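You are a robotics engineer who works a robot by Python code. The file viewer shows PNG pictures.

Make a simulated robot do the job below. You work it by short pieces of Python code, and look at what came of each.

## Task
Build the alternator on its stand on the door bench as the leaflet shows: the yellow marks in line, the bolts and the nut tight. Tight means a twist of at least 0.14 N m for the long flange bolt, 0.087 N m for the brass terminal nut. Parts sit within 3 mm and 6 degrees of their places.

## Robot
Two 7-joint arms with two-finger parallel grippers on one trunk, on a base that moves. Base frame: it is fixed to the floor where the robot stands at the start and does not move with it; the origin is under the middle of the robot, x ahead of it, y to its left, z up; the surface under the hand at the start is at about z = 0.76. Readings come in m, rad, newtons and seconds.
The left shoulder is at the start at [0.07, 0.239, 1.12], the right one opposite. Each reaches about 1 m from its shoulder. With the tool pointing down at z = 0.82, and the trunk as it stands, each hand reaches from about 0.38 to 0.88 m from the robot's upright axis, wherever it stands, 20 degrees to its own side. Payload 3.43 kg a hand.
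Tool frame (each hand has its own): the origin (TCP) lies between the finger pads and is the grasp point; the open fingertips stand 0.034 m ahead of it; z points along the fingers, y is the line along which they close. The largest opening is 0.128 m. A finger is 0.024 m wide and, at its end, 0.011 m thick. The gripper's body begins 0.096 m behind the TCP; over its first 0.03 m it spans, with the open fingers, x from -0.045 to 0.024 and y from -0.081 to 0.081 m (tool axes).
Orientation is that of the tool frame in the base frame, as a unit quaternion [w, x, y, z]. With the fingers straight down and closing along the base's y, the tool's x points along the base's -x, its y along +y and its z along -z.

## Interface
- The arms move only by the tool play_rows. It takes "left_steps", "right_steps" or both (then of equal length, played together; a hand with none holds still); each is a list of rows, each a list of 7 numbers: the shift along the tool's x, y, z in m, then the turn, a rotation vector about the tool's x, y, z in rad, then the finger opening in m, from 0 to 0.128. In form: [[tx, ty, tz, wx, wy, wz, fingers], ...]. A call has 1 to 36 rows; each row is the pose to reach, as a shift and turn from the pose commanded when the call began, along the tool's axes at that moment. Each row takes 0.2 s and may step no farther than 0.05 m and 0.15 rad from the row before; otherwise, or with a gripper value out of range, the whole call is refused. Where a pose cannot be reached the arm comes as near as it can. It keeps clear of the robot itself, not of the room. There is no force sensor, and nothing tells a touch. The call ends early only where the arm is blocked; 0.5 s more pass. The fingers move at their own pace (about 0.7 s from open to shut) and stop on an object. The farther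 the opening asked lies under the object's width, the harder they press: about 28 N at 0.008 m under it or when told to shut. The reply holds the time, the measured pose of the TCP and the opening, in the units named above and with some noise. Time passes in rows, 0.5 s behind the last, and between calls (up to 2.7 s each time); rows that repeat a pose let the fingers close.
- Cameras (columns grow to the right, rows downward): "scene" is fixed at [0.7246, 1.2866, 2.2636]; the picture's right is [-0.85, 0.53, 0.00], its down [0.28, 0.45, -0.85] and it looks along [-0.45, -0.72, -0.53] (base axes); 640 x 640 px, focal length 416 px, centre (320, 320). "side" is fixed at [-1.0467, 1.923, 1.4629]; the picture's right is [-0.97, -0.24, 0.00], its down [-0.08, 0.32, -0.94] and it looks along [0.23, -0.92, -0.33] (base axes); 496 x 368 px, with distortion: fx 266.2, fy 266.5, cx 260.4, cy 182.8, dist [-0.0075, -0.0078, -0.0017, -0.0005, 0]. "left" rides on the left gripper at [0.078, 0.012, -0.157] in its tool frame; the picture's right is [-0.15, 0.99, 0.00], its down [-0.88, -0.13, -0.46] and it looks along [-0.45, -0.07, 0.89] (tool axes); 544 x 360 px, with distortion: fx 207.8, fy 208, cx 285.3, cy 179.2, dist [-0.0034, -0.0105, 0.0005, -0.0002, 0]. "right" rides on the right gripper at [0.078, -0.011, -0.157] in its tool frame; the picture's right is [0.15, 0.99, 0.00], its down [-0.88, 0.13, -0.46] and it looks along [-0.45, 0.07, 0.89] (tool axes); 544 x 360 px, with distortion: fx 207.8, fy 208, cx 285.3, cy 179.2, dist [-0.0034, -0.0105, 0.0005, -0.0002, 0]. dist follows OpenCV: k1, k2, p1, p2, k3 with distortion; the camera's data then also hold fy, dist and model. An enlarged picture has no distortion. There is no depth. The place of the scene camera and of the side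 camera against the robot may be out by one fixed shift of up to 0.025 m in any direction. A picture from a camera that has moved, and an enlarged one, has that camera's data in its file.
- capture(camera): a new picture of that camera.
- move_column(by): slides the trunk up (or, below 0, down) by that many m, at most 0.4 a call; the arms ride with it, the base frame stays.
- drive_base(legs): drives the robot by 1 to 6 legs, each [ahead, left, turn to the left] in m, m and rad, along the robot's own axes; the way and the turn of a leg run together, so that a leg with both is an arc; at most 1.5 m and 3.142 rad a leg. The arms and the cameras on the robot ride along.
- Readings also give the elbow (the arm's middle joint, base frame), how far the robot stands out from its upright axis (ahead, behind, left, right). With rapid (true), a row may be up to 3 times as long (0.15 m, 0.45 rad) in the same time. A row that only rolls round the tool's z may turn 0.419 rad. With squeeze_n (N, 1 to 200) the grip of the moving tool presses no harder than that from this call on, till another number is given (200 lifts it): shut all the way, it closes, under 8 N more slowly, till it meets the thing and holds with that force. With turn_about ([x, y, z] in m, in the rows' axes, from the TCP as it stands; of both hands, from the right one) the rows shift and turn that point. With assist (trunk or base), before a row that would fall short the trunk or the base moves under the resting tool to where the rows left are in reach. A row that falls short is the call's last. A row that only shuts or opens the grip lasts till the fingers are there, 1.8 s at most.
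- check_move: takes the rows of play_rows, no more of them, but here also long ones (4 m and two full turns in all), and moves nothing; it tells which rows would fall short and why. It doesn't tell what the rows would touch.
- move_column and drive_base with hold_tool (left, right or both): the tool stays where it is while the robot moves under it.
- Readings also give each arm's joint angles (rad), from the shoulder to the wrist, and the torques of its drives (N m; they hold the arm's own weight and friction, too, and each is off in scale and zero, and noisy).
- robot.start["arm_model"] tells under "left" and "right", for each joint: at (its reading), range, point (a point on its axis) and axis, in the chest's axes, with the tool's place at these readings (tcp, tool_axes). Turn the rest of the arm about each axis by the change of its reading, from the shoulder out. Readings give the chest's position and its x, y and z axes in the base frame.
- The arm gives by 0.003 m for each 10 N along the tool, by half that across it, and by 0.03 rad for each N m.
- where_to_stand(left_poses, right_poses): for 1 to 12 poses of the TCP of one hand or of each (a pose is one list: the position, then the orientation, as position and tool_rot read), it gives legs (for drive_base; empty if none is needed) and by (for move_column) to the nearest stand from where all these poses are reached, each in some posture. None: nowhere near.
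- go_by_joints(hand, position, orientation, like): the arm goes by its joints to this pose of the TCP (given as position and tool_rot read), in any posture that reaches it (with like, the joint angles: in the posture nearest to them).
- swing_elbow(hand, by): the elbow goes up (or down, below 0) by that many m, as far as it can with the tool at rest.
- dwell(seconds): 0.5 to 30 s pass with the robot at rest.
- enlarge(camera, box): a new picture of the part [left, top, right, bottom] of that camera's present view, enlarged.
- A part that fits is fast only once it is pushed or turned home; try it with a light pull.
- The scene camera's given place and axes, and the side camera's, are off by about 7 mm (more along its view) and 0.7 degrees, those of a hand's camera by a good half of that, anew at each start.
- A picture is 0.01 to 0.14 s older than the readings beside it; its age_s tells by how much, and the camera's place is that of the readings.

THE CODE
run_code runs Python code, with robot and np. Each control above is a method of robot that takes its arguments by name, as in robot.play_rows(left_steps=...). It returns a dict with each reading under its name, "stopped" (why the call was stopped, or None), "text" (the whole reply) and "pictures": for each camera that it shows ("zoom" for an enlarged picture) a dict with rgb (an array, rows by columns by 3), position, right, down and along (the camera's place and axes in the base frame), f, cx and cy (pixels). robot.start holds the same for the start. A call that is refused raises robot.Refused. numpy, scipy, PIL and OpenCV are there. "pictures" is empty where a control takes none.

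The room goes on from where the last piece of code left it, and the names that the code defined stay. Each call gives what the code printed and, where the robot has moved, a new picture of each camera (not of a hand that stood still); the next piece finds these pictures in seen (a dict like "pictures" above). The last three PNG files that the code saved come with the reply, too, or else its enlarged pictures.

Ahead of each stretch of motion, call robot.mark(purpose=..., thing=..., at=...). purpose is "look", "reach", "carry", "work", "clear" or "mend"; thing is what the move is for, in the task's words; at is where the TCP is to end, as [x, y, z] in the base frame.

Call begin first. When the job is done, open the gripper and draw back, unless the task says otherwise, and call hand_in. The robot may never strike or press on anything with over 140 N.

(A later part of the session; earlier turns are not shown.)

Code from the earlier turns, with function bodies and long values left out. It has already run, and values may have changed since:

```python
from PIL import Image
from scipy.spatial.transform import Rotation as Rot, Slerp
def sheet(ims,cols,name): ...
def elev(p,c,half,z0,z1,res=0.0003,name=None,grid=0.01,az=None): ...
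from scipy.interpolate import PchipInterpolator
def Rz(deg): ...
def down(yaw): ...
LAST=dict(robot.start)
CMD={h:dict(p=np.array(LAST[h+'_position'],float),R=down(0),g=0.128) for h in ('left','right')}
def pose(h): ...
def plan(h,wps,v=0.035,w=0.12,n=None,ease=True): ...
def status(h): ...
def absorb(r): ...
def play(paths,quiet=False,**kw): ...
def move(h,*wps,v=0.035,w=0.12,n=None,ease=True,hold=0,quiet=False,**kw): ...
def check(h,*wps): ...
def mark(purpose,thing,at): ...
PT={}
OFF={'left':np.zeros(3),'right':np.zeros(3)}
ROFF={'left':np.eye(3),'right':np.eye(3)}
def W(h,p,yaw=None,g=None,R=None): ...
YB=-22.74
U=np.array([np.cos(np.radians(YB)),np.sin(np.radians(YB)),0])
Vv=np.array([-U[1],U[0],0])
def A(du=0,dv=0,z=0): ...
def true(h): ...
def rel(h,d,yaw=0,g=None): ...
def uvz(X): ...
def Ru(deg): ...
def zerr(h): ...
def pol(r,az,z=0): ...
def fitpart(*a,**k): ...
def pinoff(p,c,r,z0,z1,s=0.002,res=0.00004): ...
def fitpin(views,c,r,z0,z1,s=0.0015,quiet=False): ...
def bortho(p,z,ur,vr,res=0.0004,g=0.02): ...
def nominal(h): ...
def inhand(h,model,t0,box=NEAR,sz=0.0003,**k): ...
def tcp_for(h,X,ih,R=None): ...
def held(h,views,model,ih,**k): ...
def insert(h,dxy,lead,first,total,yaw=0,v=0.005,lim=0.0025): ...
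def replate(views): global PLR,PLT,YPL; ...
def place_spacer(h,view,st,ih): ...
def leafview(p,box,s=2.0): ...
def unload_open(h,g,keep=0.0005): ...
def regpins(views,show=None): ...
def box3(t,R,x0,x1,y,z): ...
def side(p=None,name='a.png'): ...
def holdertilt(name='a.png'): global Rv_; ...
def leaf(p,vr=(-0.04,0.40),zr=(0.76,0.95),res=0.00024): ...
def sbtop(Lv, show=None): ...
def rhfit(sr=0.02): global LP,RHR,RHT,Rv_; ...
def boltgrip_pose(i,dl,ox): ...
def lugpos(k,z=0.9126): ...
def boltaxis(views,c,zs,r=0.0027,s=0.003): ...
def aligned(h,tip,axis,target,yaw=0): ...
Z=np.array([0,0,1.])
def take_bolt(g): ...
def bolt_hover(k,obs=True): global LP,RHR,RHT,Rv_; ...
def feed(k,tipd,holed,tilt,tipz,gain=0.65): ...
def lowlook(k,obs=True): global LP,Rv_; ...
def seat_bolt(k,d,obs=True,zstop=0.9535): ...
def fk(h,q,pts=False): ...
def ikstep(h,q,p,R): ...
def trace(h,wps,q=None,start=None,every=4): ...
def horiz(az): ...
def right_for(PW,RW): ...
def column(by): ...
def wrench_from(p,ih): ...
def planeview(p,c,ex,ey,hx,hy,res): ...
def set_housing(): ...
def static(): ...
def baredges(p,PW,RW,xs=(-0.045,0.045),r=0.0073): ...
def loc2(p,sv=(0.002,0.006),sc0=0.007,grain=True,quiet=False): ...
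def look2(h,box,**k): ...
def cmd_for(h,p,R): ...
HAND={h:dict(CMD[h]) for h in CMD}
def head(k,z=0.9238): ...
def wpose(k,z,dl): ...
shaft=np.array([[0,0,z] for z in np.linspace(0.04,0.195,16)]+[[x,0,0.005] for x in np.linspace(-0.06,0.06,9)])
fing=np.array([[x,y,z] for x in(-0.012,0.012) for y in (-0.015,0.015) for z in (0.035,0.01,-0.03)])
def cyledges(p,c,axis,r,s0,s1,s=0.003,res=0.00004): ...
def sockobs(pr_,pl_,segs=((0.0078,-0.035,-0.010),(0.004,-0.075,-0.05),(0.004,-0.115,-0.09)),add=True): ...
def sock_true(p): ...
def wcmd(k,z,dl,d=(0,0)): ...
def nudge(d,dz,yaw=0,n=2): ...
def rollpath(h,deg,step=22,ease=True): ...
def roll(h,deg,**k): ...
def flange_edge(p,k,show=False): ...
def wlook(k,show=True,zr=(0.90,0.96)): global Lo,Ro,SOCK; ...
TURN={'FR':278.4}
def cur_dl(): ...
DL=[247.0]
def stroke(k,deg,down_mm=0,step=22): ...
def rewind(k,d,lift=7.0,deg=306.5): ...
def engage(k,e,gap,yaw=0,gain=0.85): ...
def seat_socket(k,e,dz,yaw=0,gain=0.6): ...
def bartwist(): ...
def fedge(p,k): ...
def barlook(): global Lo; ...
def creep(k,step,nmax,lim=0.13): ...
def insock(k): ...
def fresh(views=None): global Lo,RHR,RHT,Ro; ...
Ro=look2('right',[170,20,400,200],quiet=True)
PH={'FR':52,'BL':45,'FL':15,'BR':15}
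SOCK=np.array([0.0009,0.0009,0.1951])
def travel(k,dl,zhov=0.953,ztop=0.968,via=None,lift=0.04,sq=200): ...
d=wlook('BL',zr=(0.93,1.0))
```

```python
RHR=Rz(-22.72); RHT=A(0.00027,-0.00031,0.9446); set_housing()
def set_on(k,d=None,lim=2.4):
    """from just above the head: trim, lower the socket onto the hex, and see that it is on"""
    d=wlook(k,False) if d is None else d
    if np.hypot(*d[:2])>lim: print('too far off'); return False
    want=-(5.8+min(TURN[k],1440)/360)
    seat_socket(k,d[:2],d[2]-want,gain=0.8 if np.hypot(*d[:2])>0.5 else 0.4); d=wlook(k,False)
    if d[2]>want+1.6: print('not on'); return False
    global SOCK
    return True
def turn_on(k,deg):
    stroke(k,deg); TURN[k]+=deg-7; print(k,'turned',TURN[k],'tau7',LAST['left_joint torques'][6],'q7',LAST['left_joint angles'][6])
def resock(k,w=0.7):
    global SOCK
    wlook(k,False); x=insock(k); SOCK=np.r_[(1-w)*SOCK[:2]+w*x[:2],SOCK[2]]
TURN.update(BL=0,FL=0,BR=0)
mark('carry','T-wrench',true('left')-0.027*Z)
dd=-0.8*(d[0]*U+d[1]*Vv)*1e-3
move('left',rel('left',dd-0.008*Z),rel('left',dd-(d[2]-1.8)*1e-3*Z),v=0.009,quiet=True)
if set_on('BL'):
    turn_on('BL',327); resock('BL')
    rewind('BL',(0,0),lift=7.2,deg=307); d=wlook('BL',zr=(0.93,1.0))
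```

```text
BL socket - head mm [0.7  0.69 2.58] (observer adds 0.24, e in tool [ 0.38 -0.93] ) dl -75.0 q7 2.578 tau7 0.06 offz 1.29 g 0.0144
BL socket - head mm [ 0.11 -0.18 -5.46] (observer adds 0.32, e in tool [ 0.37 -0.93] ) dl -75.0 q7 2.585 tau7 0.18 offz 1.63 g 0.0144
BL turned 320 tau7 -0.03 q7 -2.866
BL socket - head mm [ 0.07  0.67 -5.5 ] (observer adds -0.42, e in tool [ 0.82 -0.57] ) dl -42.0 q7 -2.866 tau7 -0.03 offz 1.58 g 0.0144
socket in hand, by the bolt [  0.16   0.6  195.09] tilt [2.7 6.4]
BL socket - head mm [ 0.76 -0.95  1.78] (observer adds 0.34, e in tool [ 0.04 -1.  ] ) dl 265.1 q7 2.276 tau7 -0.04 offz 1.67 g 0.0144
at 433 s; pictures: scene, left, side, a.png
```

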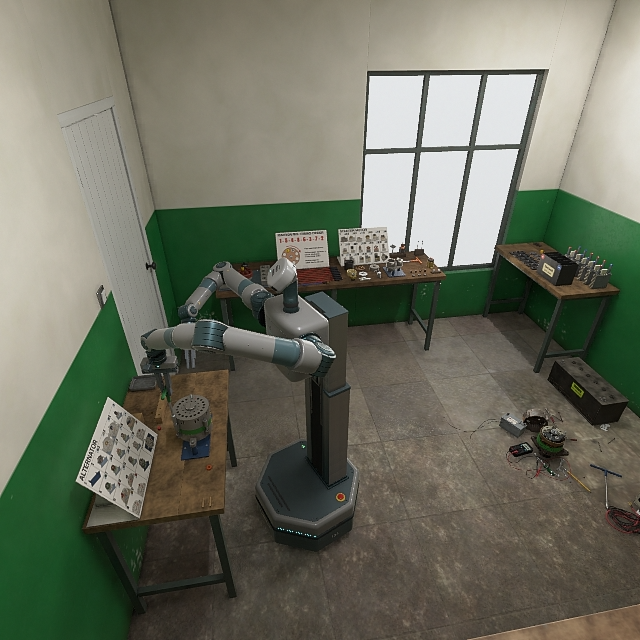

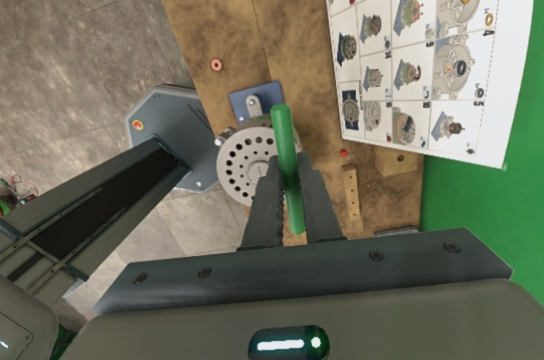

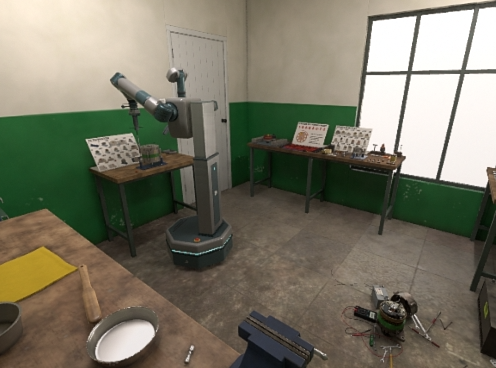

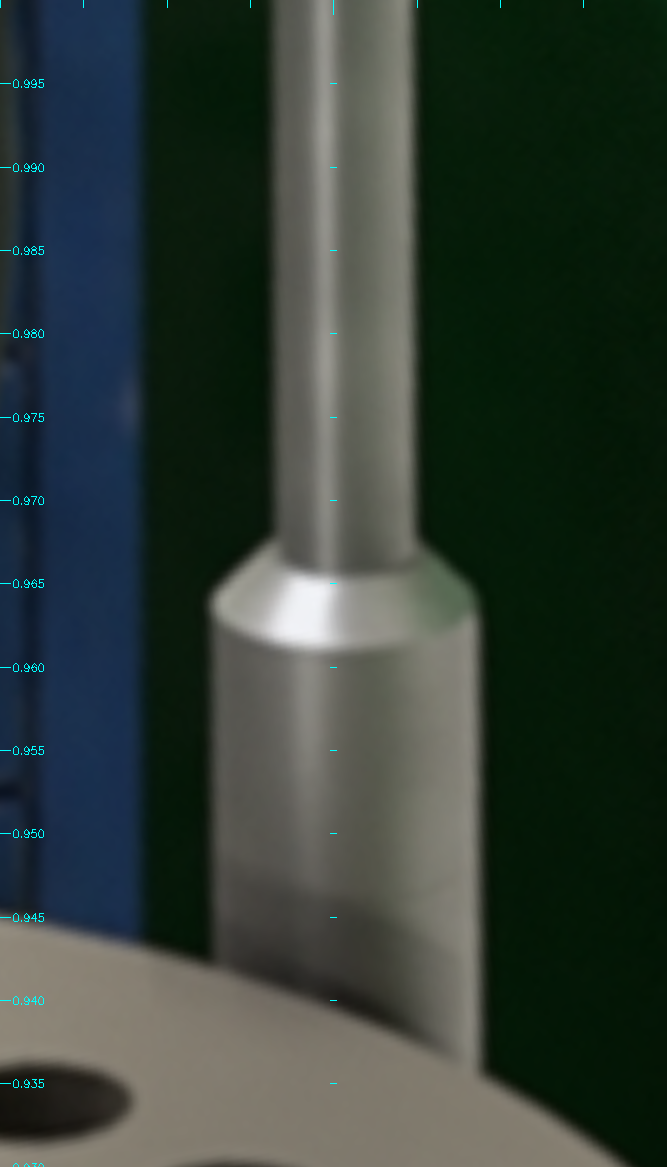

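```python
for i in range(3):
    if not set_on('BL',d): break
    turn_on('BL',307); resock('BL')
    if i<2:
        rewind('BL',(0,0),lift=6.8,deg=307); d=wlook('BL',False)
p=CMD['left']['p']+0.007*Z
check('left',*[(p,down(YB+a)) for a in (60,160,260,300,325)])
```

```text
BL socket - head mm [ 0.12 -0.16 -6.28] (observer adds 0.40, e in tool [ 0.03 -1.  ] ) dl 264.9 q7 2.279 tau7 0.06 offz 2.08 g 0.0144
BL turned 620 tau7 0.05 q7 -2.855
BL socket - head mm [ 0.11  0.34 -6.76] (observer adds -0.18, e in tool [ 0.82 -0.57] ) dl -41.5 q7 -2.855 tau7 0.05 offz 1.60 g 0.0144
socket in hand, by the bolt [  0.09   0.46 195.1 ] tilt [ 2.3 -2.1]
BL socket - head mm [-0.57 -0.6  -0.3 ] (observer adds 0.18, e in tool [ 0.03 -1.  ] ) dl 264.8 q7 2.262 tau7 0.1 offz 1.26 g 0.0144
BL socket - head mm [-0.12  0.06 -7.05] (observer adds 0.18, e in tool [ 0.04 -1.  ] ) dl 264.9 q7 2.265 tau7 0.03 offz 1.73 g 0.0144
BL turned 920 tau7 -0.01 q7 -2.861
BL socket - head mm [ 0.14  0.4  -7.3 ] (observer adds -0.10, e in tool [ 0.82 -0.57] ) dl -41.8 q7 -2.861 tau7 -0.01 offz 1.48 g 0.0144
socket in hand, by the bolt [ -0.07   0.2  195.1 ] tilt [0.8 0.1]
BL socket - head mm [ 0.51 -0.12 -1.05] (observer adds 0.14, e in tool [ 0.04 -1.  ] ) dl 265.0 q7 2.262 tau7 0.1 offz 0.93 g 0.0144
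BL socket - head mm [-0.22 -0.09 -7.55] (observer adds 0.16, e in tool [ 0.03 -1.  ] ) dl 264.9 q7 2.267 tau7 0.07 offz 1.74 g 0.0144
BL turned 1220 tau7 -0.03 q7 -2.864
BL socket - head mm [ 0.1   0.15 -7.78] (observer adds -0.18, e in tool [ 0.82 -0.57] ) dl -41.9 q7 -2.864 tau7 -0.03 offz 1.50 g 0.0144
socket in hand, by the bolt [ -0.17   0.22 195.1 ] tilt [ 1.7 -3. ]
every row is in reach
at 456 s; pictures: scene, left, side, a.png
```

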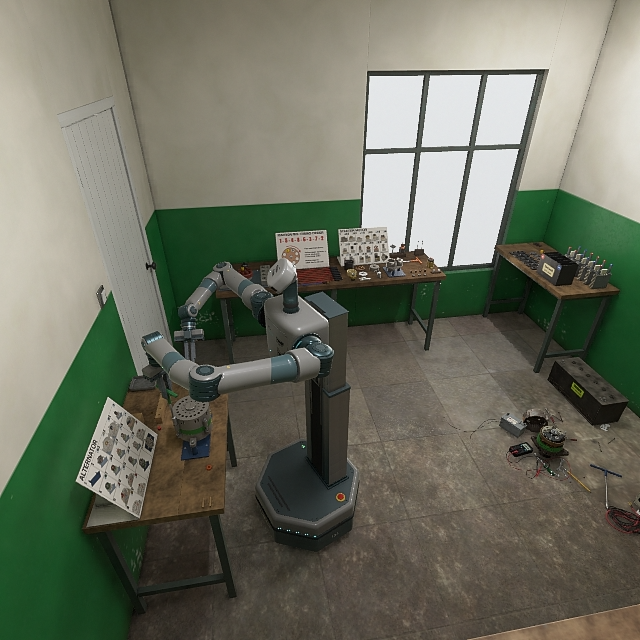

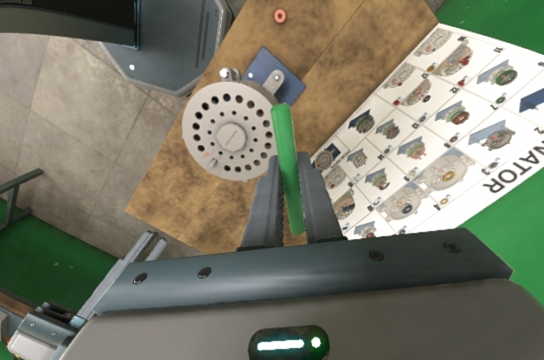

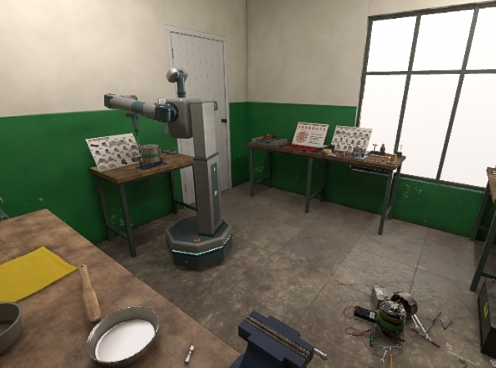

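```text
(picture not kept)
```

```python
def roll(h,deg,step=22,**kw):
    n=max(1,int(np.ceil(abs(deg)/step))); w=np.ones(n)
    if abs(deg)>2.2*step: w=np.r_[0.5,np.ones(n-1),0.5]
    a=np.cumsum(w)/w.sum()*deg; c=CMD[h]
    r=robot.play_rows(**{h+'_steps':[[0,0,0,0,0,float(-np.radians(x)),float(c['g'])] for x in a]},**kw)
    CMD[h]=dict(p=c['p'],R=c['R']@Rot.from_rotvec([0,0,-np.radians(deg)]).as_matrix(),g=c['g']); absorb(r); return r
def tighten(k,step=25,upto=1580,lim=-0.24,dmin=-47):
    mark('work','long flange bolt',true('left'))
    while TURN[k]<upto-3:
        s=min(step,DL[0]-dmin,upto-TURN[k])
        if s<4: print('end of stroke'); break
        roll('left',-s,step=15); DL[0]-=s; TURN[k]+=s; tau=LAST['left_joint torques'][6]
        print('turn %.0f dl %.0f tau7 %.2f g %.4f'%(TURN[k],DL[0],tau,LAST['left_gripper_width']),'bar',barlook(),'yaw err mrad %.1f'%(Rot.from_matrix(pose('left')[1]@CMD['left']['R'].T).as_rotvec()[2]*1e3))
        if tau<lim or LAST['left_gripper_width']>0.0151: break
rewind('BL',(0,0),lift=6.8,deg=367); status('left'); d=wlook('BL',False)
if set_on('BL',d):
    turn_on('BL',217); print(barlook())
    tighten('BL'); fresh()
```

```text
left p [ 0.5853 -0.107   1.1195] yaw -57.8 err mm [-1.1  0.4  3.1] mrad [-1.  -1.8 -1. ] g 0.0144 
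   q [ 2.31 -0.26 -2.49  1.45 -0.39  0.92  3.01] tau [25.62, 7.62, 2.64, -7.36, 0.14, 0.09, 0.01] elbow [0.3887, 0.106, 1.5385]
BL socket - head mm [-0.13 -0.56 -0.95] (observer adds -0.08, e in tool [ 0.88 -0.47] ) dl -35.0 q7 3.009 tau7 0.01 offz 1.53 g 0.0144
BL socket - head mm [-0.16  0.21 -8.57] (observer adds -0.12, e in tool [ 0.88 -0.47] ) dl -35.1 q7 3.012 tau7 0.02 offz 2.15 g 0.0144
BL turned 1430 tau7 0.12 q7 -0.288
[0.2  0.14]
turn 1455 dl 83 tau7 -0.09 g 0.0144 bar [0.08 0.12] yaw err mrad 4.4
turn 1480 dl 58 tau7 -0.40 g 0.0144 bar [ 0.   -0.08] yaw err mrad 6.6
left_302 3 circles med px 0.16 out [] 243 grain med mm 0.16 d [-0.42 -1.09  0.42 -0.65 -1.1  -0.11]
left true [ 0.5857 -0.1071  1.1099] yaw 35.72 off mm [-0.97 -0.08  1.71] mrad [-0.7 -2.9  7.9] reading-true [-0.17  1.57 -0.09]
part t [ 0.5047 -0.1406  0.9445] rel axis (u,v) mm [ 0.27 -0.5 ] yaw -22.86 tilt(z axis xy) mrad [-0.7 -0.8] sd [0.03 0.03 0.15 4.26 4.05 0.43]
     {'l': (28, 0.5)}
at 467 s; pictures: scene, left, side, a.png
```

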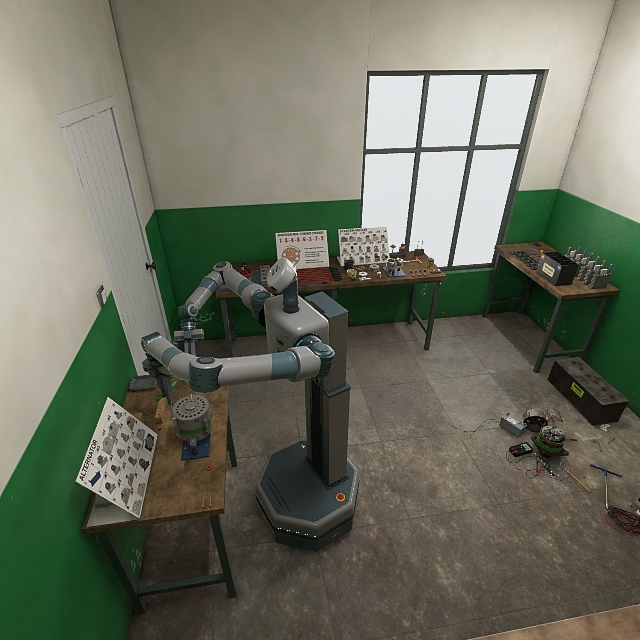

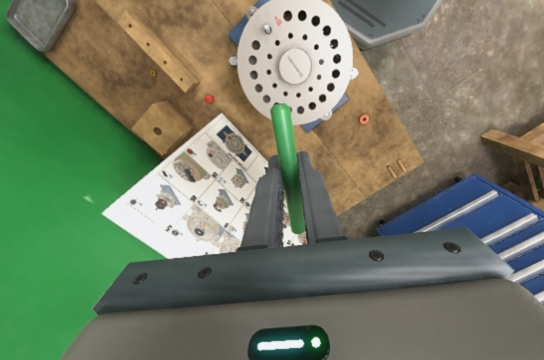

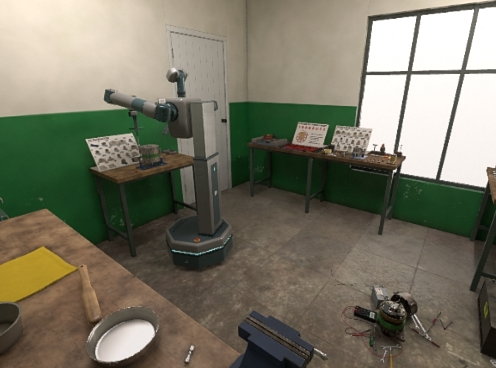

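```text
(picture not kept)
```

```python
def relax():
    mark('work','long flange bolt',true('left')); roll('left',4); DL[0]+=4; print('relaxed tau7',LAST['left_joint torques'][6])
RHR=Rz(-22.85); RHT=A(0.00025,-0.00045,0.9445); set_housing()
relax(); resock('BL')
travel('FL',255,via=A(0,0.075,1.1))
d=wlook('FL',zr=(0.93,1.0))
def descend(k,d):
    mark('carry','T-wrench',true('left')-0.027*Z)
    dd=-0.7*(d[0]*U+d[1]*Vv)*1e-3
    move('left',rel('left',dd-0.008*Z),rel('left',dd-(d[2]-1.5+min(TURN[k],1440)/360)*1e-3*Z),v=0.009,quiet=True)
if np.hypot(*d[:2])<3:
    descend('FL',d); ok=set_on('FL'); print(ok)
```

```text
relaxed tau7 0.04
BL socket - head mm [-0.04  0.02 -9.64] (observer adds -0.32, e in tool [0.37 0.93] ) dl 61.6 q7 -1.084 tau7 0.04 offz 1.08 g 0.0144
socket in hand, by the bolt [ -0.24  -0.1  195.1 ] tilt [ 3.6 -0.6]
left p [ 0.4705 -0.0584  1.1496] yaw -127.8 err mm [-1.7  0.2  2.3] mrad [ 0.   4.5 -0.9] g 0.0144 
   q [ 2.38 -0.   -2.2   1.89 -0.78  0.91  2.25] tau [21.91, 4.67, 6.16, -5.64, 0.02, -0.03, 0.11] elbow [0.3764, 0.2101, 1.5753]
FL socket - head mm [-2.25 -0.11 30.1 ] (observer adds 1.62, e in tool [-0.42 -0.91] ) dl 255.0 q7 2.246 tau7 0.11 offz 1.69 g 0.0144
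FL socket - head mm [0.56 0.84 1.63] (observer adds -0.20, e in tool [-0.42 -0.91] ) dl 254.9 q7 2.269 tau7 0.04 offz 1.83 g 0.0144
FL socket - head mm [ 0.41 -0.09 -5.74] (observer adds -0.30, e in tool [-0.42 -0.91] ) dl 254.9 q7 2.274 tau7 0.07 offz 1.89 g 0.0144
True
at 475 s; pictures: scene, left, side, a.png
```

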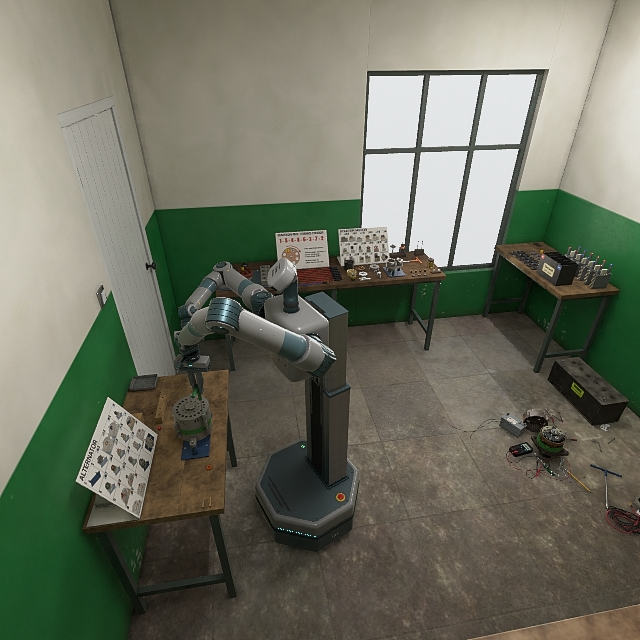

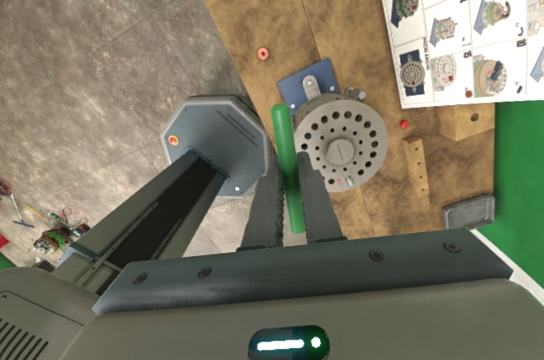

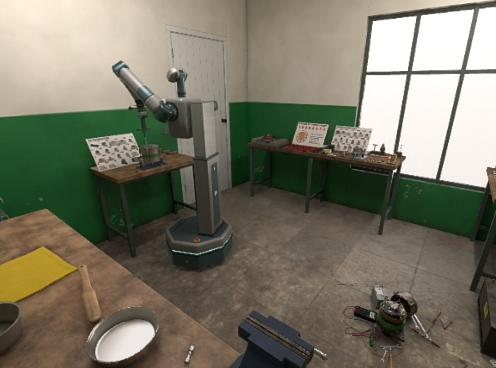

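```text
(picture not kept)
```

```python
def rundown(k,first,n=3):
    turn_on(k,first); resock(k)
    for i in range(n):
        rewind(k,(0,0),lift=6.8,deg=307)
        if not set_on(k): return False
        turn_on(k,307); resock(k)
    return True
if rundown('FL',317):
    rewind('FL',(0,0),lift=6.8,deg=307)
    if set_on('FL'):
        turn_on('FL',1425-TURN['FL']+7); tighten('FL',step=15,upto=1510,lim=-0.24,dmin=-63); fresh()
```

```text
FL turned 310 tau7 0.03 q7 -2.894
FL socket - head mm [ 0.4  -0.77 -6.49] (observer adds 0.16, e in tool [ 0.31 -0.95] ) dl -62.0 q7 -2.894 tau7 0.03 offz 1.14 g 0.0144
socket in hand, by the bolt [  0.72  -0.13 195.1 ] tilt [-2.  -3.5]
FL socket - head mm [ 1.    0.31 -0.18] (observer adds -0.34, e in tool [-0.57 -0.82] ) dl 244.8 q7 2.11 tau7 0.04 offz 0.66 g 0.0144
FL socket - head mm [ 0.08 -0.17 -6.43] (observer adds -0.34, e in tool [-0.57 -0.82] ) dl 245.2 q7 2.122 tau7 0.1 offz 0.89 g 0.0144
FL turned 610 tau7 0.0 q7 -2.89
FL socket - head mm [ 0.3   0.1  -6.29] (observer adds -0.60, e in tool [ 0.31 -0.95] ) dl -61.9 q7 -2.89 tau7 0.0 offz 1.03 g 0.0144
socket in hand, by the bolt [  0.3    0.17 195.1 ] tilt [ 1. -0.]
FL socket - head mm [0.93 0.2  0.47] (observer adds -0.20, e in tool [-0.57 -0.82] ) dl 244.8 q7 2.103 tau7 0.06 offz 0.99 g 0.0144
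FL socket - head mm [-0.61 -0.18 -7.27] (observer adds 0.36, e in tool [-0.57 -0.82] ) dl 245.2 q7 2.117 tau7 0.04 offz 1.21 g 0.0144
FL turned 910 tau7 -0.06 q7 -2.883
FL socket - head mm [ 0.25  0.25 -7.07] (observer adds -0.44, e in tool [ 0.31 -0.95] ) dl -61.8 q7 -2.883 tau7 -0.06 offz 1.41 g 0.0144
socket in hand, by the bolt [  0.11   0.17 195.1 ] tilt [4.2 1. ]
FL socket - head mm [-0.35 -0.82 -1.41] (observer adds -0.04, e in tool [-0.57 -0.82] ) dl 244.8 q7 2.08 tau7 0.07 offz 0.27 g 0.0144
FL socket - head mm [-0.38  0.03 -7.26] (observer adds 0.00, e in tool [-0.57 -0.82] ) dl 245.2 q7 2.091 tau7 0.02 offz 1.34 g 0.0144
FL turned 1210 tau7 0.03 q7 -2.894
FL socket - head mm [ 0.2  -0.37 -7.05] (observer adds -0.02, e in tool [ 0.31 -0.95] ) dl -61.9 q7 -2.894 tau7 0.03 offz 1.54 g 0.0144
socket in hand, by the bolt [  0.59   0.16 195.1 ] tilt [ 0.5 -5.2]
FL socket - head mm [ 0.25  0.96 -1.52] (observer adds -0.22, e in tool [-0.57 -0.82] ) dl 244.8 q7 2.063 tau7 0.11 offz 0.28 g 0.0144
FL socket - head mm [ 0.41 -0.06 -8.16] (observer adds -0.72, e in tool [-0.57 -0.82] ) dl 245.1 q7 2.073 tau7 0.04 offz 1.28 g 0.0144
FL turned 1425 tau7 0.02 q7 -1.435
turn 1440 dl 8 tau7 -0.05 g 0.0144 bar [0.08 0.1 ] yaw err mrad 6.6
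turn 1455 dl -7 tau7 -0.10 g 0.0144 bar [0.1  0.12] yaw err mrad 5.3
turn 1470 dl -22 tau7 -0.26 g 0.0144 bar [0.04 0.3 ] yaw err mrad 3.1
left_335 2 circles med px 0.53 out [] 236 grain med mm 0.16 d [-0.2  -0.55  0.45 -0.19 -0.8  -0.34]
left true [ 0.4706 -0.0589  1.111 ] yaw -44.38 off mm [-0.83  0.57  1.5 ] mrad [ 0.9 -1.4  6.3] reading-true [-1.    0.52  0.95]
part t [ 0.5051 -0.1404  0.9445] rel axis (u,v) mm [ 0.57 -0.19] yaw -22.90 tilt(z axis xy) mrad [ 0.9 -0.1] sd [0.13 0.45 0.97 6.9  7.79 2.26]
     {'l': (8, 0.1)}
at 516 s; pictures: scene, left, side, a.png
```

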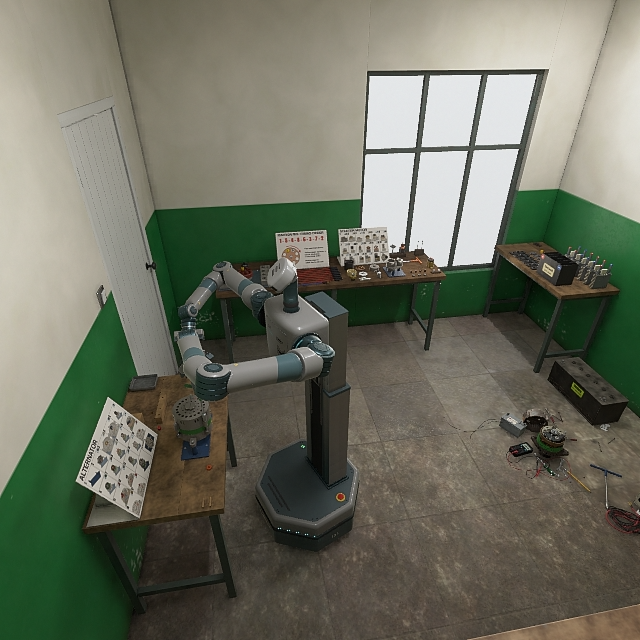

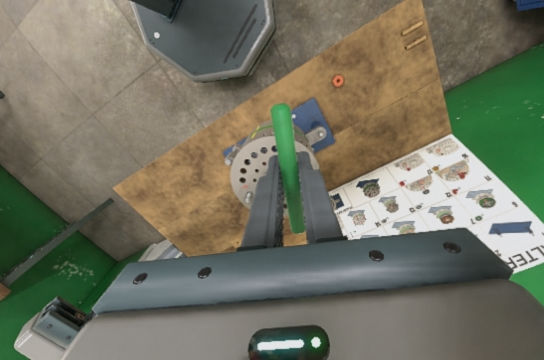

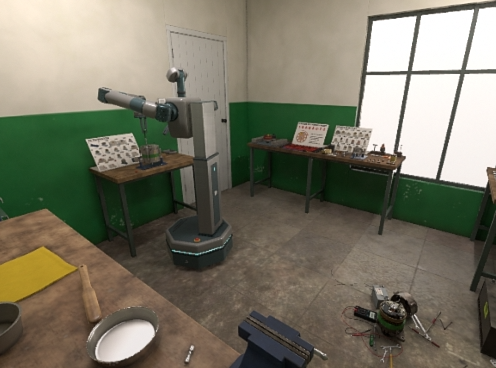

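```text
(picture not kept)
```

```python
RHR=Rz(-22.85); RHT=A(0.00025,-0.00045,0.9445); set_housing()
tighten('FL',step=8,upto=1478,lim=-0.3,dmin=-63)
relax(); resock('FL')
travel('BR',255)
d=wlook('BR',zr=(0.90,1.0)); a=np.array(Image.open('a.png'))
if np.hypot(*d[:2])<3:
    descend('BR',d); ok=set_on('BR'); print(ok); wlook('BR')
```

```text
turn 1478 dl -30 tau7 -0.29 g 0.0144 bar [-0.14 -0.2 ] yaw err mrad 7.5
relaxed tau7 0.11
FL socket - head mm [-0.18 -0.14 -8.41] (observer adds -0.56, e in tool [ 0.81 -0.59] ) dl -26.3 q7 -2.274 tau7 0.11 offz 1.03 g 0.0144
socket in hand, by the bolt [ -0.08   0.69 195.1 ] tilt [4.8 0.5]
left p [ 0.5364 -0.2222  1.1488] yaw -127.6 err mm [-2.3  0.3  1.5] mrad [1.8 0.9 1.8] g 0.0144 
   q [ 2.14 -0.3  -2.06  1.25 -0.79  1.21  2.18] tau [25.0, 7.03, 6.24, -7.08, -0.05, 0.0, 0.04] elbow [0.4132, 0.0858, 1.4833]
BR socket - head mm [-0.13 -0.09 29.54] (observer adds 0.12, e in tool [-0.08 -1.  ] ) dl 255.2 q7 2.182 tau7 0.04 offz 1.14 g 0.0144
BR socket - head mm [-0.55 -0.11  0.53] (observer adds 0.32, e in tool [-0.09 -1.  ] ) dl 255.0 q7 2.229 tau7 0.05 offz 0.17 g 0.0144
BR socket - head mm [-0.21  0.29 -5.28] (observer adds 0.32, e in tool [-0.09 -1.  ] ) dl 255.0 q7 2.231 tau7 0.04 offz 0.70 g 0.0144
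True
BR socket - head mm [-0.23  0.29 -5.27] (observer adds 0.34, e in tool [-0.09 -1.  ] ) dl 255.0 q7 2.231 tau7 0.04 offz 0.70 g 0.0144
at 525 s; pictures: scene, left, side, a.png
```

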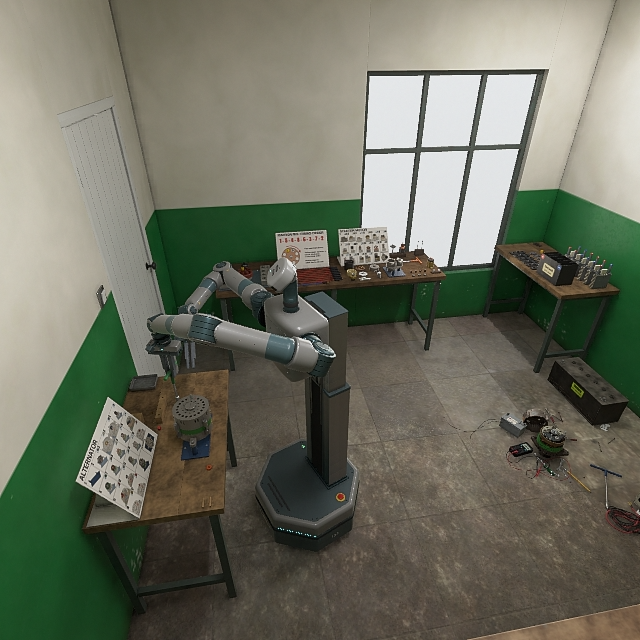

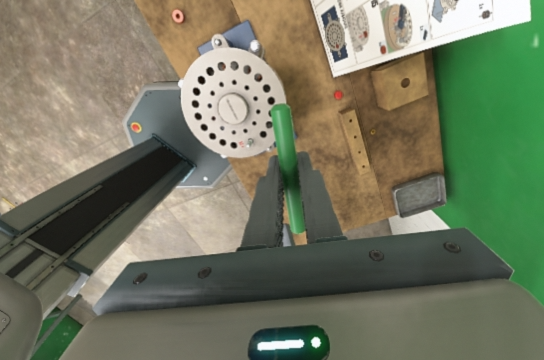

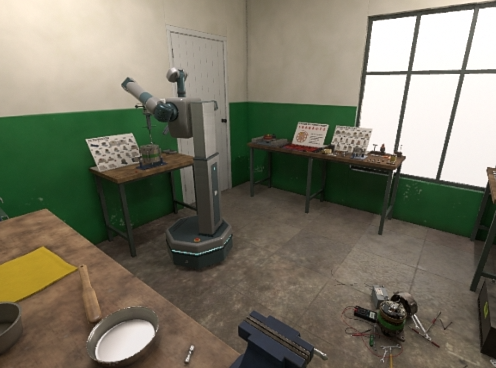

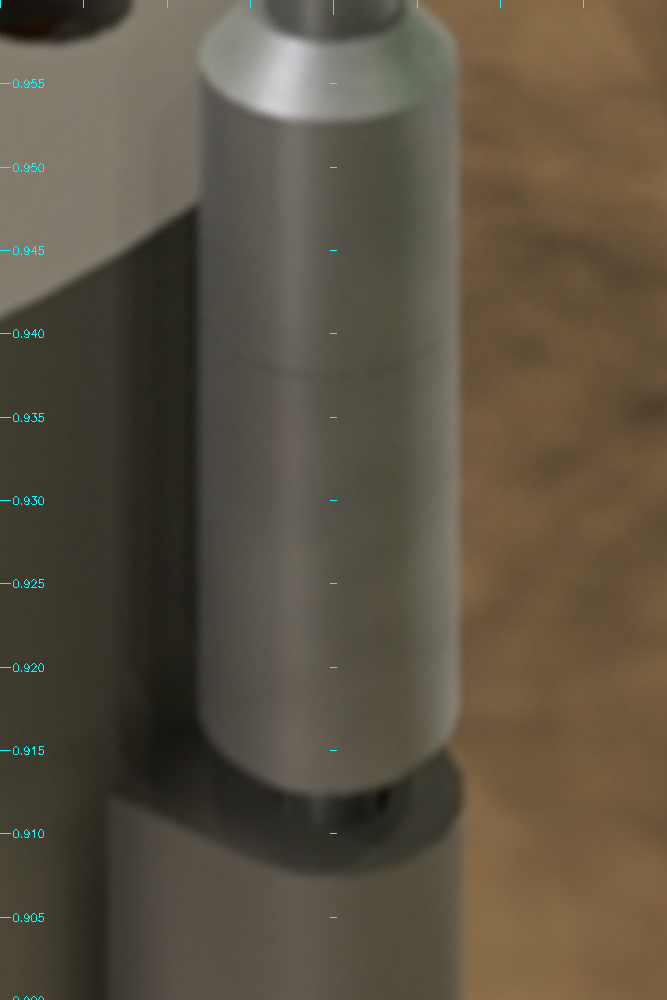

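```python
def rundown(k,first,n=3):
    turn_on(k,first); resock(k)
    for i in range(n):
        rewind(k,(0,0),lift=7.3,deg=307)
        if not set_on(k): return False
        turn_on(k,307); resock(k)
    return True
SOCK[2]=0.1955
if rundown('BR',304):
    rewind('BR',(0,0),lift=7.3,deg=307)
    if set_on('BR'):
        turn_on('BR',1445-TURN['BR']+7); tighten('BR',step=16,upto=1497,lim=-0.27,dmin=-50); wlook('BR')
```

```text
BR turned 297 tau7 0.09 q7 -2.889
BR socket - head mm [-0.2   0.57 -5.66] (observer adds 0.12, e in tool [ 0.78 -0.62] ) dl -48.4 q7 -2.889 tau7 0.09 offz 0.71 g 0.0144
socket in hand, by the bolt [ -0.38   0.23 195.5 ] tilt [-1.9 -1.3]
BR socket - head mm [-0.78 -0.11  2.86] (observer adds 0.22, e in tool [-0.03 -1.  ] ) dl 258.1 q7 2.269 tau7 0.07 offz 1.94 g 0.0144
BR socket - head mm [-0.38  0.19 -6.19] (observer adds 0.32, e in tool [-0.03 -1.  ] ) dl 258.0 q7 2.271 tau7 -0.05 offz 2.37 g 0.0144
BR turned 597 tau7 -0.05 q7 -2.897
BR socket - head mm [-0.19 -0.07 -6.85] (observer adds 1.18, e in tool [ 0.78 -0.63] ) dl -48.8 q7 -2.897 tau7 -0.05 offz 1.71 g 0.0144
socket in hand, by the bolt [  0.6   -0.23 195.5 ] tilt [-1.2 -3.4]
BR socket - head mm [-0.48  1.32  0.31] (observer adds 0.26, e in tool [-0.03 -1.  ] ) dl 258.1 q7 2.269 tau7 0.06 offz 1.57 g 0.0144
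BR socket - head mm [-0.07 -0.42 -7.14] (observer adds 0.22, e in tool [-0.03 -1.  ] ) dl 258.1 q7 2.3 tau7 0.09 offz 1.89 g 0.0144
BR turned 897 tau7 0.01 q7 -2.896
BR socket - head mm [-0.32  0.3  -7.56] (observer adds -0.40, e in tool [ 0.78 -0.62] ) dl -48.7 q7 -2.896 tau7 0.01 offz 1.47 g 0.0144
socket in hand, by the bolt [ -0.4    0.22 195.5 ] tilt [-1.9  4.4]
BR socket - head mm [ 0.73 -0.41  0.33] (observer adds 0.28, e in tool [-0.03 -1.  ] ) dl 258.0 q7 2.297 tau7 0.06 offz 2.05 g 0.0144
BR socket - head mm [-0.52 -0.14 -7.95] (observer adds 0.24, e in tool [-0.04 -1.  ] ) dl 257.9 q7 2.304 tau7 0.12 offz 2.40 g 0.0144
BR turned 1197 tau7 0.0 q7 -2.896
BR socket - head mm [-0.33 -0.08 -8.6 ] (observer adds 0.00, e in tool [ 0.78 -0.63] ) dl -48.9 q7 -2.896 tau7 0.0 offz 1.74 g 0.0144
socket in hand, by the bolt [ -0.33   0.44 195.5 ] tilt [-2. -2.]
BR socket - head mm [-0.21 -0.09 -1.27] (observer adds 0.28, e in tool [-0.03 -1.  ] ) dl 258.0 q7 2.295 tau7 0.01 offz 1.78 g 0.0144
BR socket - head mm [-0.54  0.05 -8.58] (observer adds 0.30, e in tool [-0.03 -1.  ] ) dl 258.0 q7 2.299 tau7 -0.02 offz 2.32 g 0.0144
BR turned 1445 tau7 -0.12 q7 -1.991
turn 1461 dl -13 tau7 -0.25 g 0.0144 bar [ 0.16 -0.02] yaw err mrad 8.1
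turn 1477 dl -29 tau7 -0.39 g 0.0144 bar [ 0.04 -0.3 ] yaw err mrad 18.7
BR socket - head mm [-0.24  0.1  -9.07] (observer adds 0.42, e in tool [ 0.95 -0.31] ) dl -27.9 q7 -2.534 tau7 -0.39 offz 1.83 g 0.0144
at 567 s; pictures: scene, left, side, a.png
```

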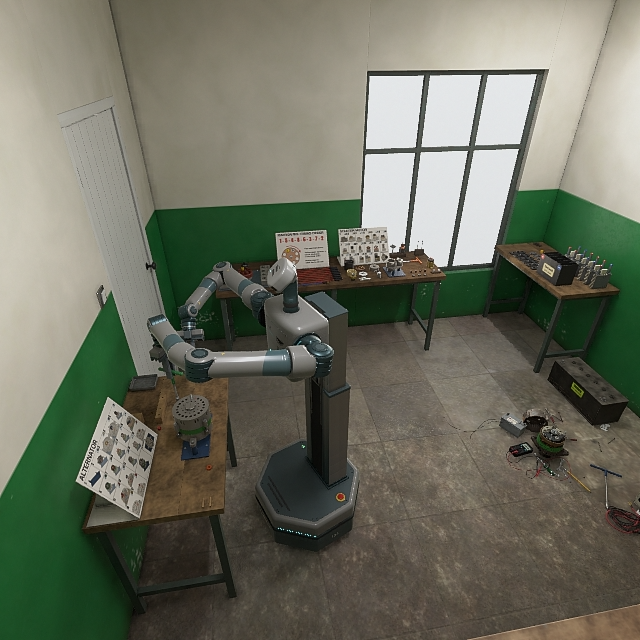

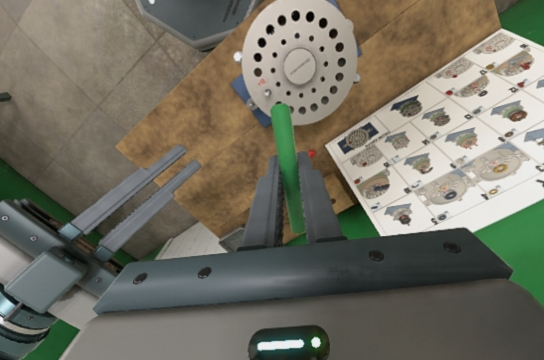

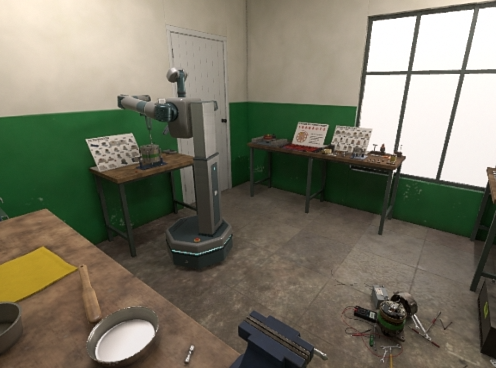

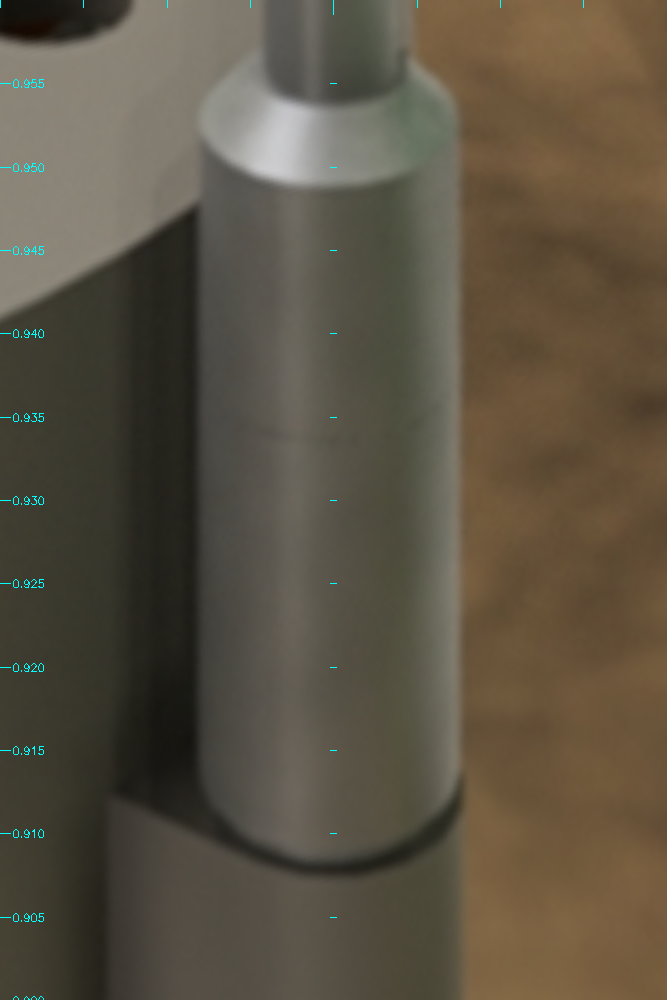

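```python
relax(); resock('BR')
a=elev(Ro,head('FR'),0.012,0.905,0.93,res=0.00004,grid=0.005)
travel('FR',52,via=A(0,-0.1,1.1))
d=wlook('FR',zr=(0.90,1.0))
if np.hypot(*d[:2])<3:
    descend('FR',d); d=wlook('FR')
b=elev(Ro,head('FR'),0.012,0.905,0.93,res=0.00004,grid=0.005); sheet([a,b],2,'a.png')
```

```text
relaxed tau7 0.09
BR socket - head mm [-0.19  0.12 -9.21] (observer adds 0.48, e in tool [ 0.97 -0.25] ) dl -24.7 q7 -2.478 tau7 0.09 offz 1.69 g 0.0144
socket in hand, by the bolt [ -0.04   0.2  195.5 ] tilt [-0.8  2. ]
left p [ 0.4218 -0.1742  1.1505] yaw 29.2 err mm [-1.8  0.4  2.8] mrad [ 5.8  1.5 -1.3] g 0.0144 
   q [ 1.92 -0.1  -1.61  1.74 -1.24  1.45 -0.82] tau [23.64, 3.47, 9.99, -2.9, 0.05, 0.01, 0.06] elbow [0.4688, 0.1624, 1.4215]
FR socket - head mm [-0.65  0.68 29.95] (observer adds 0.22, e in tool [0.79 0.62] ) dl 52.0 q7 -0.819 tau7 0.06 offz 1.55 g 0.0144
FR socket - head mm [-1.16  0.03 -2.72] (observer adds 0.22, e in tool [0.79 0.62] ) dl 52.0 q7 -0.801 tau7 0.12 offz 1.30 g 0.0144
at 572 s; pictures: scene, left, side, a.png
```

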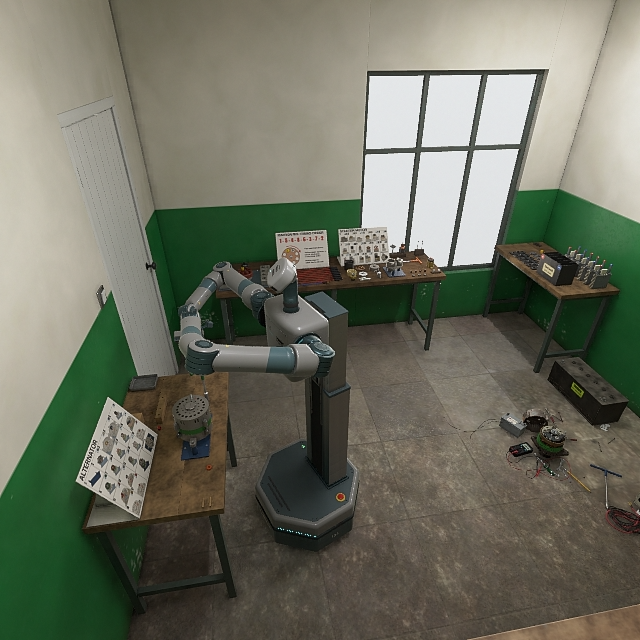

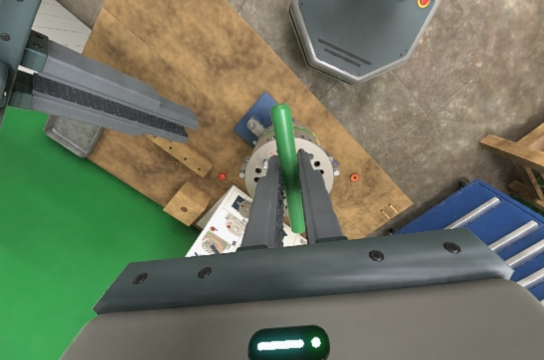

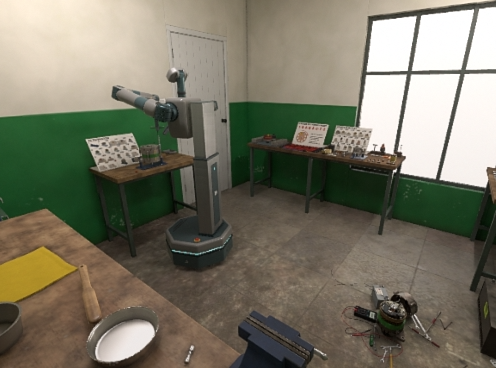

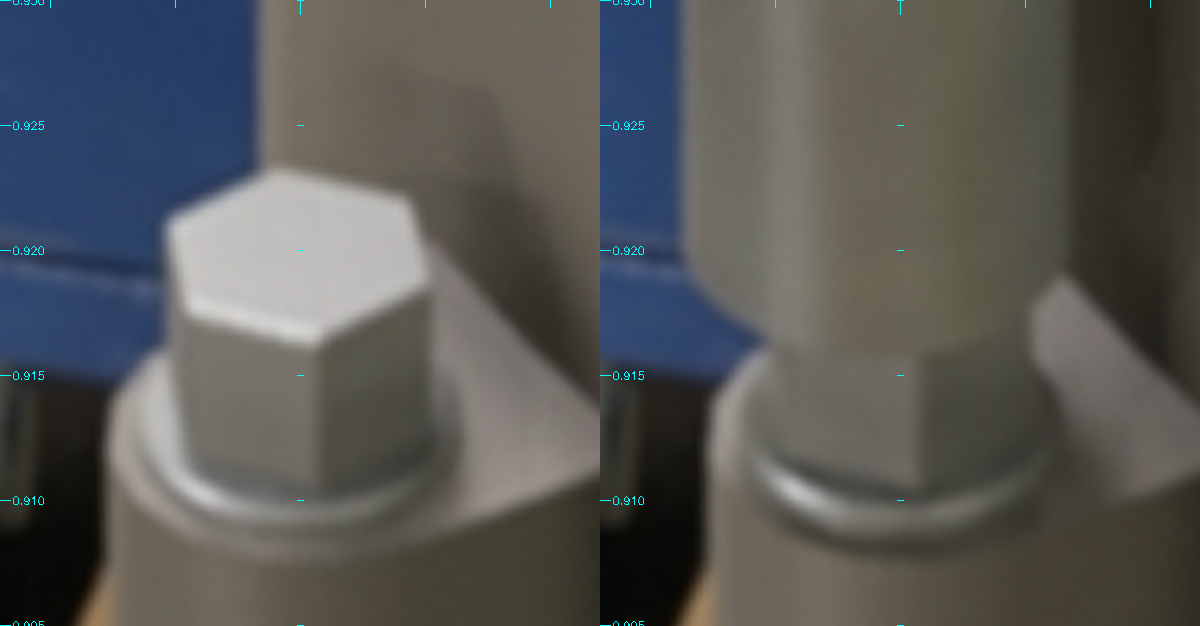

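```python
if set_on('FR',d):
    TURN['FR']-=7
    tighten('FR',step=27,upto=1453.5,lim=-0.27,dmin=-60)
    tighten('FR',step=12,upto=1500,lim=-0.28,dmin=-60); wlook('FR')
```

```text
FR socket - head mm [-0.    0.28 -9.29] (observer adds 0.26, e in tool [0.78 0.62] ) dl 52.0 q7 -0.805 tau7 0.03 offz 1.80 g 0.0144
turn 1454 dl 25 tau7 -0.26 g 0.0144 bar [0.1  0.02] yaw err mrad 4.5
turn 1466 dl 13 tau7 -0.24 g 0.0144 bar [ 0.1  -0.02] yaw err mrad 3.9
turn 1478 dl 1 tau7 -0.36 g 0.0142 bar [-0.02 -0.24] yaw err mrad 13.3
FR socket - head mm [-0.09 -0.35 -9.68] (observer adds 0.80, e in tool [ 0.98 -0.21] ) dl 1.8 q7 -1.655 tau7 -0.36 offz 1.42 g 0.0142
at 575 s; pictures: scene, left, side, a.png
```

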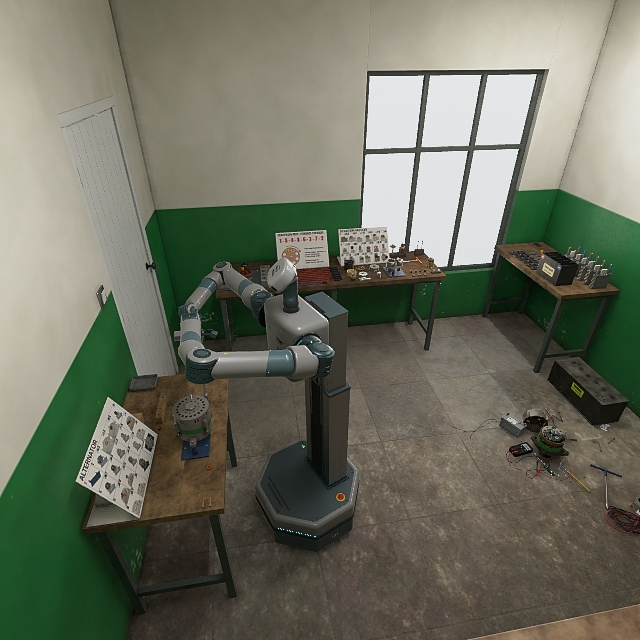

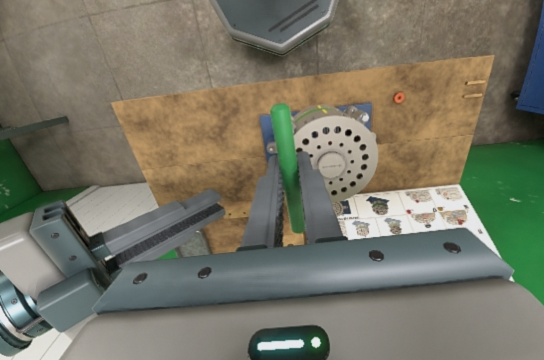

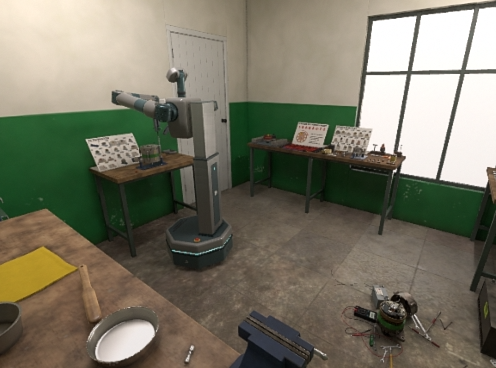

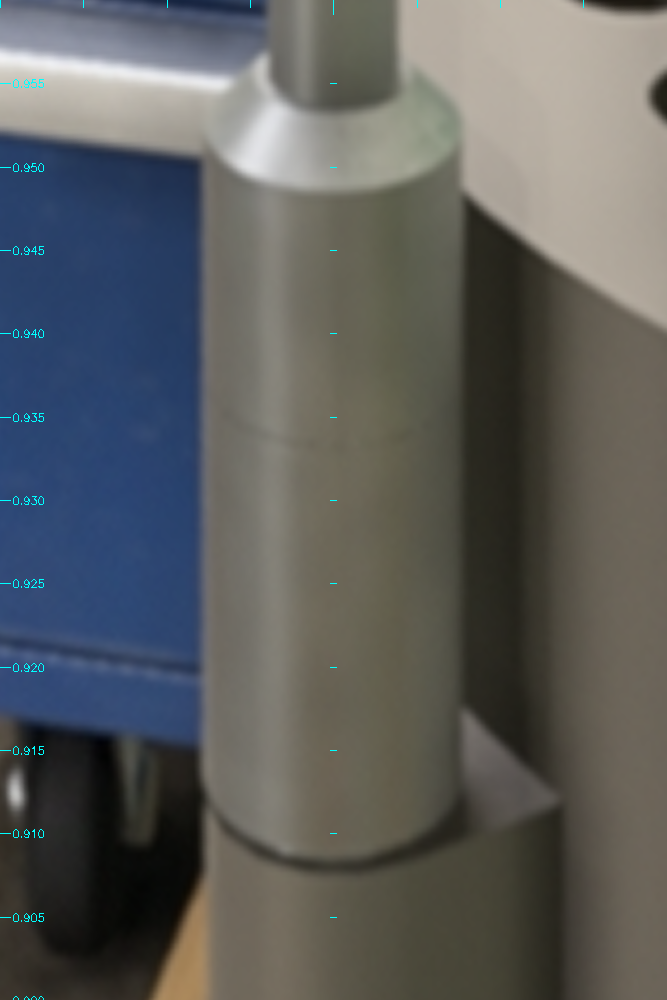

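```python
relax(); resock('FR',0.8); print(SOCK)
OFF['left']=np.array([-0.0005,0.0004,0.001]); ROFF['left']=np.eye(3)
cl=CMD['left']; cr=CMD['right']; HL=HAND['left']; HR=HAND['right']
pl=plan('left',[(cl['p']+0.02*Z,None,None),(cl['p']+0.05*Z,down(YB+3),None),W('left',A(-0.025,-0.066,1.176),R=Ru(-16)@down(YB)),(HL['p'],HL['R'],None)],v=0.022,w=0.1)
back=HR['p']-HR['R'][:,2]*0.03
pr=plan('right',[(A(0.015,-0.195,1.125),HR['R'],0.024),(back-HR['R'][:,2]*0.012,HR['R'],0.03),(back,HR['R'],0.03)],n=len(pl))
print(len(pl),[round(float(np.linalg.norm((a[0]+fing@a[1].T)[:,None]-(b[0]+shaft@b[1].T)[None],axis=-1).min()),3) for a,b in zip(pr,pl)])
S=np.array([uvz(b[0]+b[1]@SOCK) for b in pl]); print(np.round(S,3))
```

```text
relaxed tau7 0.09
FR socket - head mm [ 0.02 -0.29 -9.76] (observer adds 0.94, e in tool [ 0.99 -0.15] ) dl 5.0 q7 -1.597 tau7 0.09 offz 1.34 g 0.0142
socket in hand, by the bolt [  0.81   0.39 195.49] tilt [ 5.8 -2.3]
[0.0006 0.0004 0.1955]
13 [0.105, 0.109, 0.112, 0.104, 0.091, 0.08, 0.068, 0.055, 0.043, 0.035, 0.033, 0.03, 0.03]
[[-0.061 -0.063  0.918]
 [-0.061 -0.063  0.935]
 [-0.061 -0.063  0.959]
 [-0.056 -0.081  0.97 ]
 [-0.042 -0.101  0.979]
 [-0.027 -0.117  0.986]
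 [-0.016 -0.138  0.993]
 [-0.005 -0.158  1.001]
 [ 0.006 -0.175  1.009]
 [ 0.016 -0.188  1.014]
 [ 0.024 -0.194  1.015]
 [ 0.029 -0.197  1.014]
 [ 0.03  -0.197  1.013]]
at 576 s; pictures: scene, left, side, a.png
```

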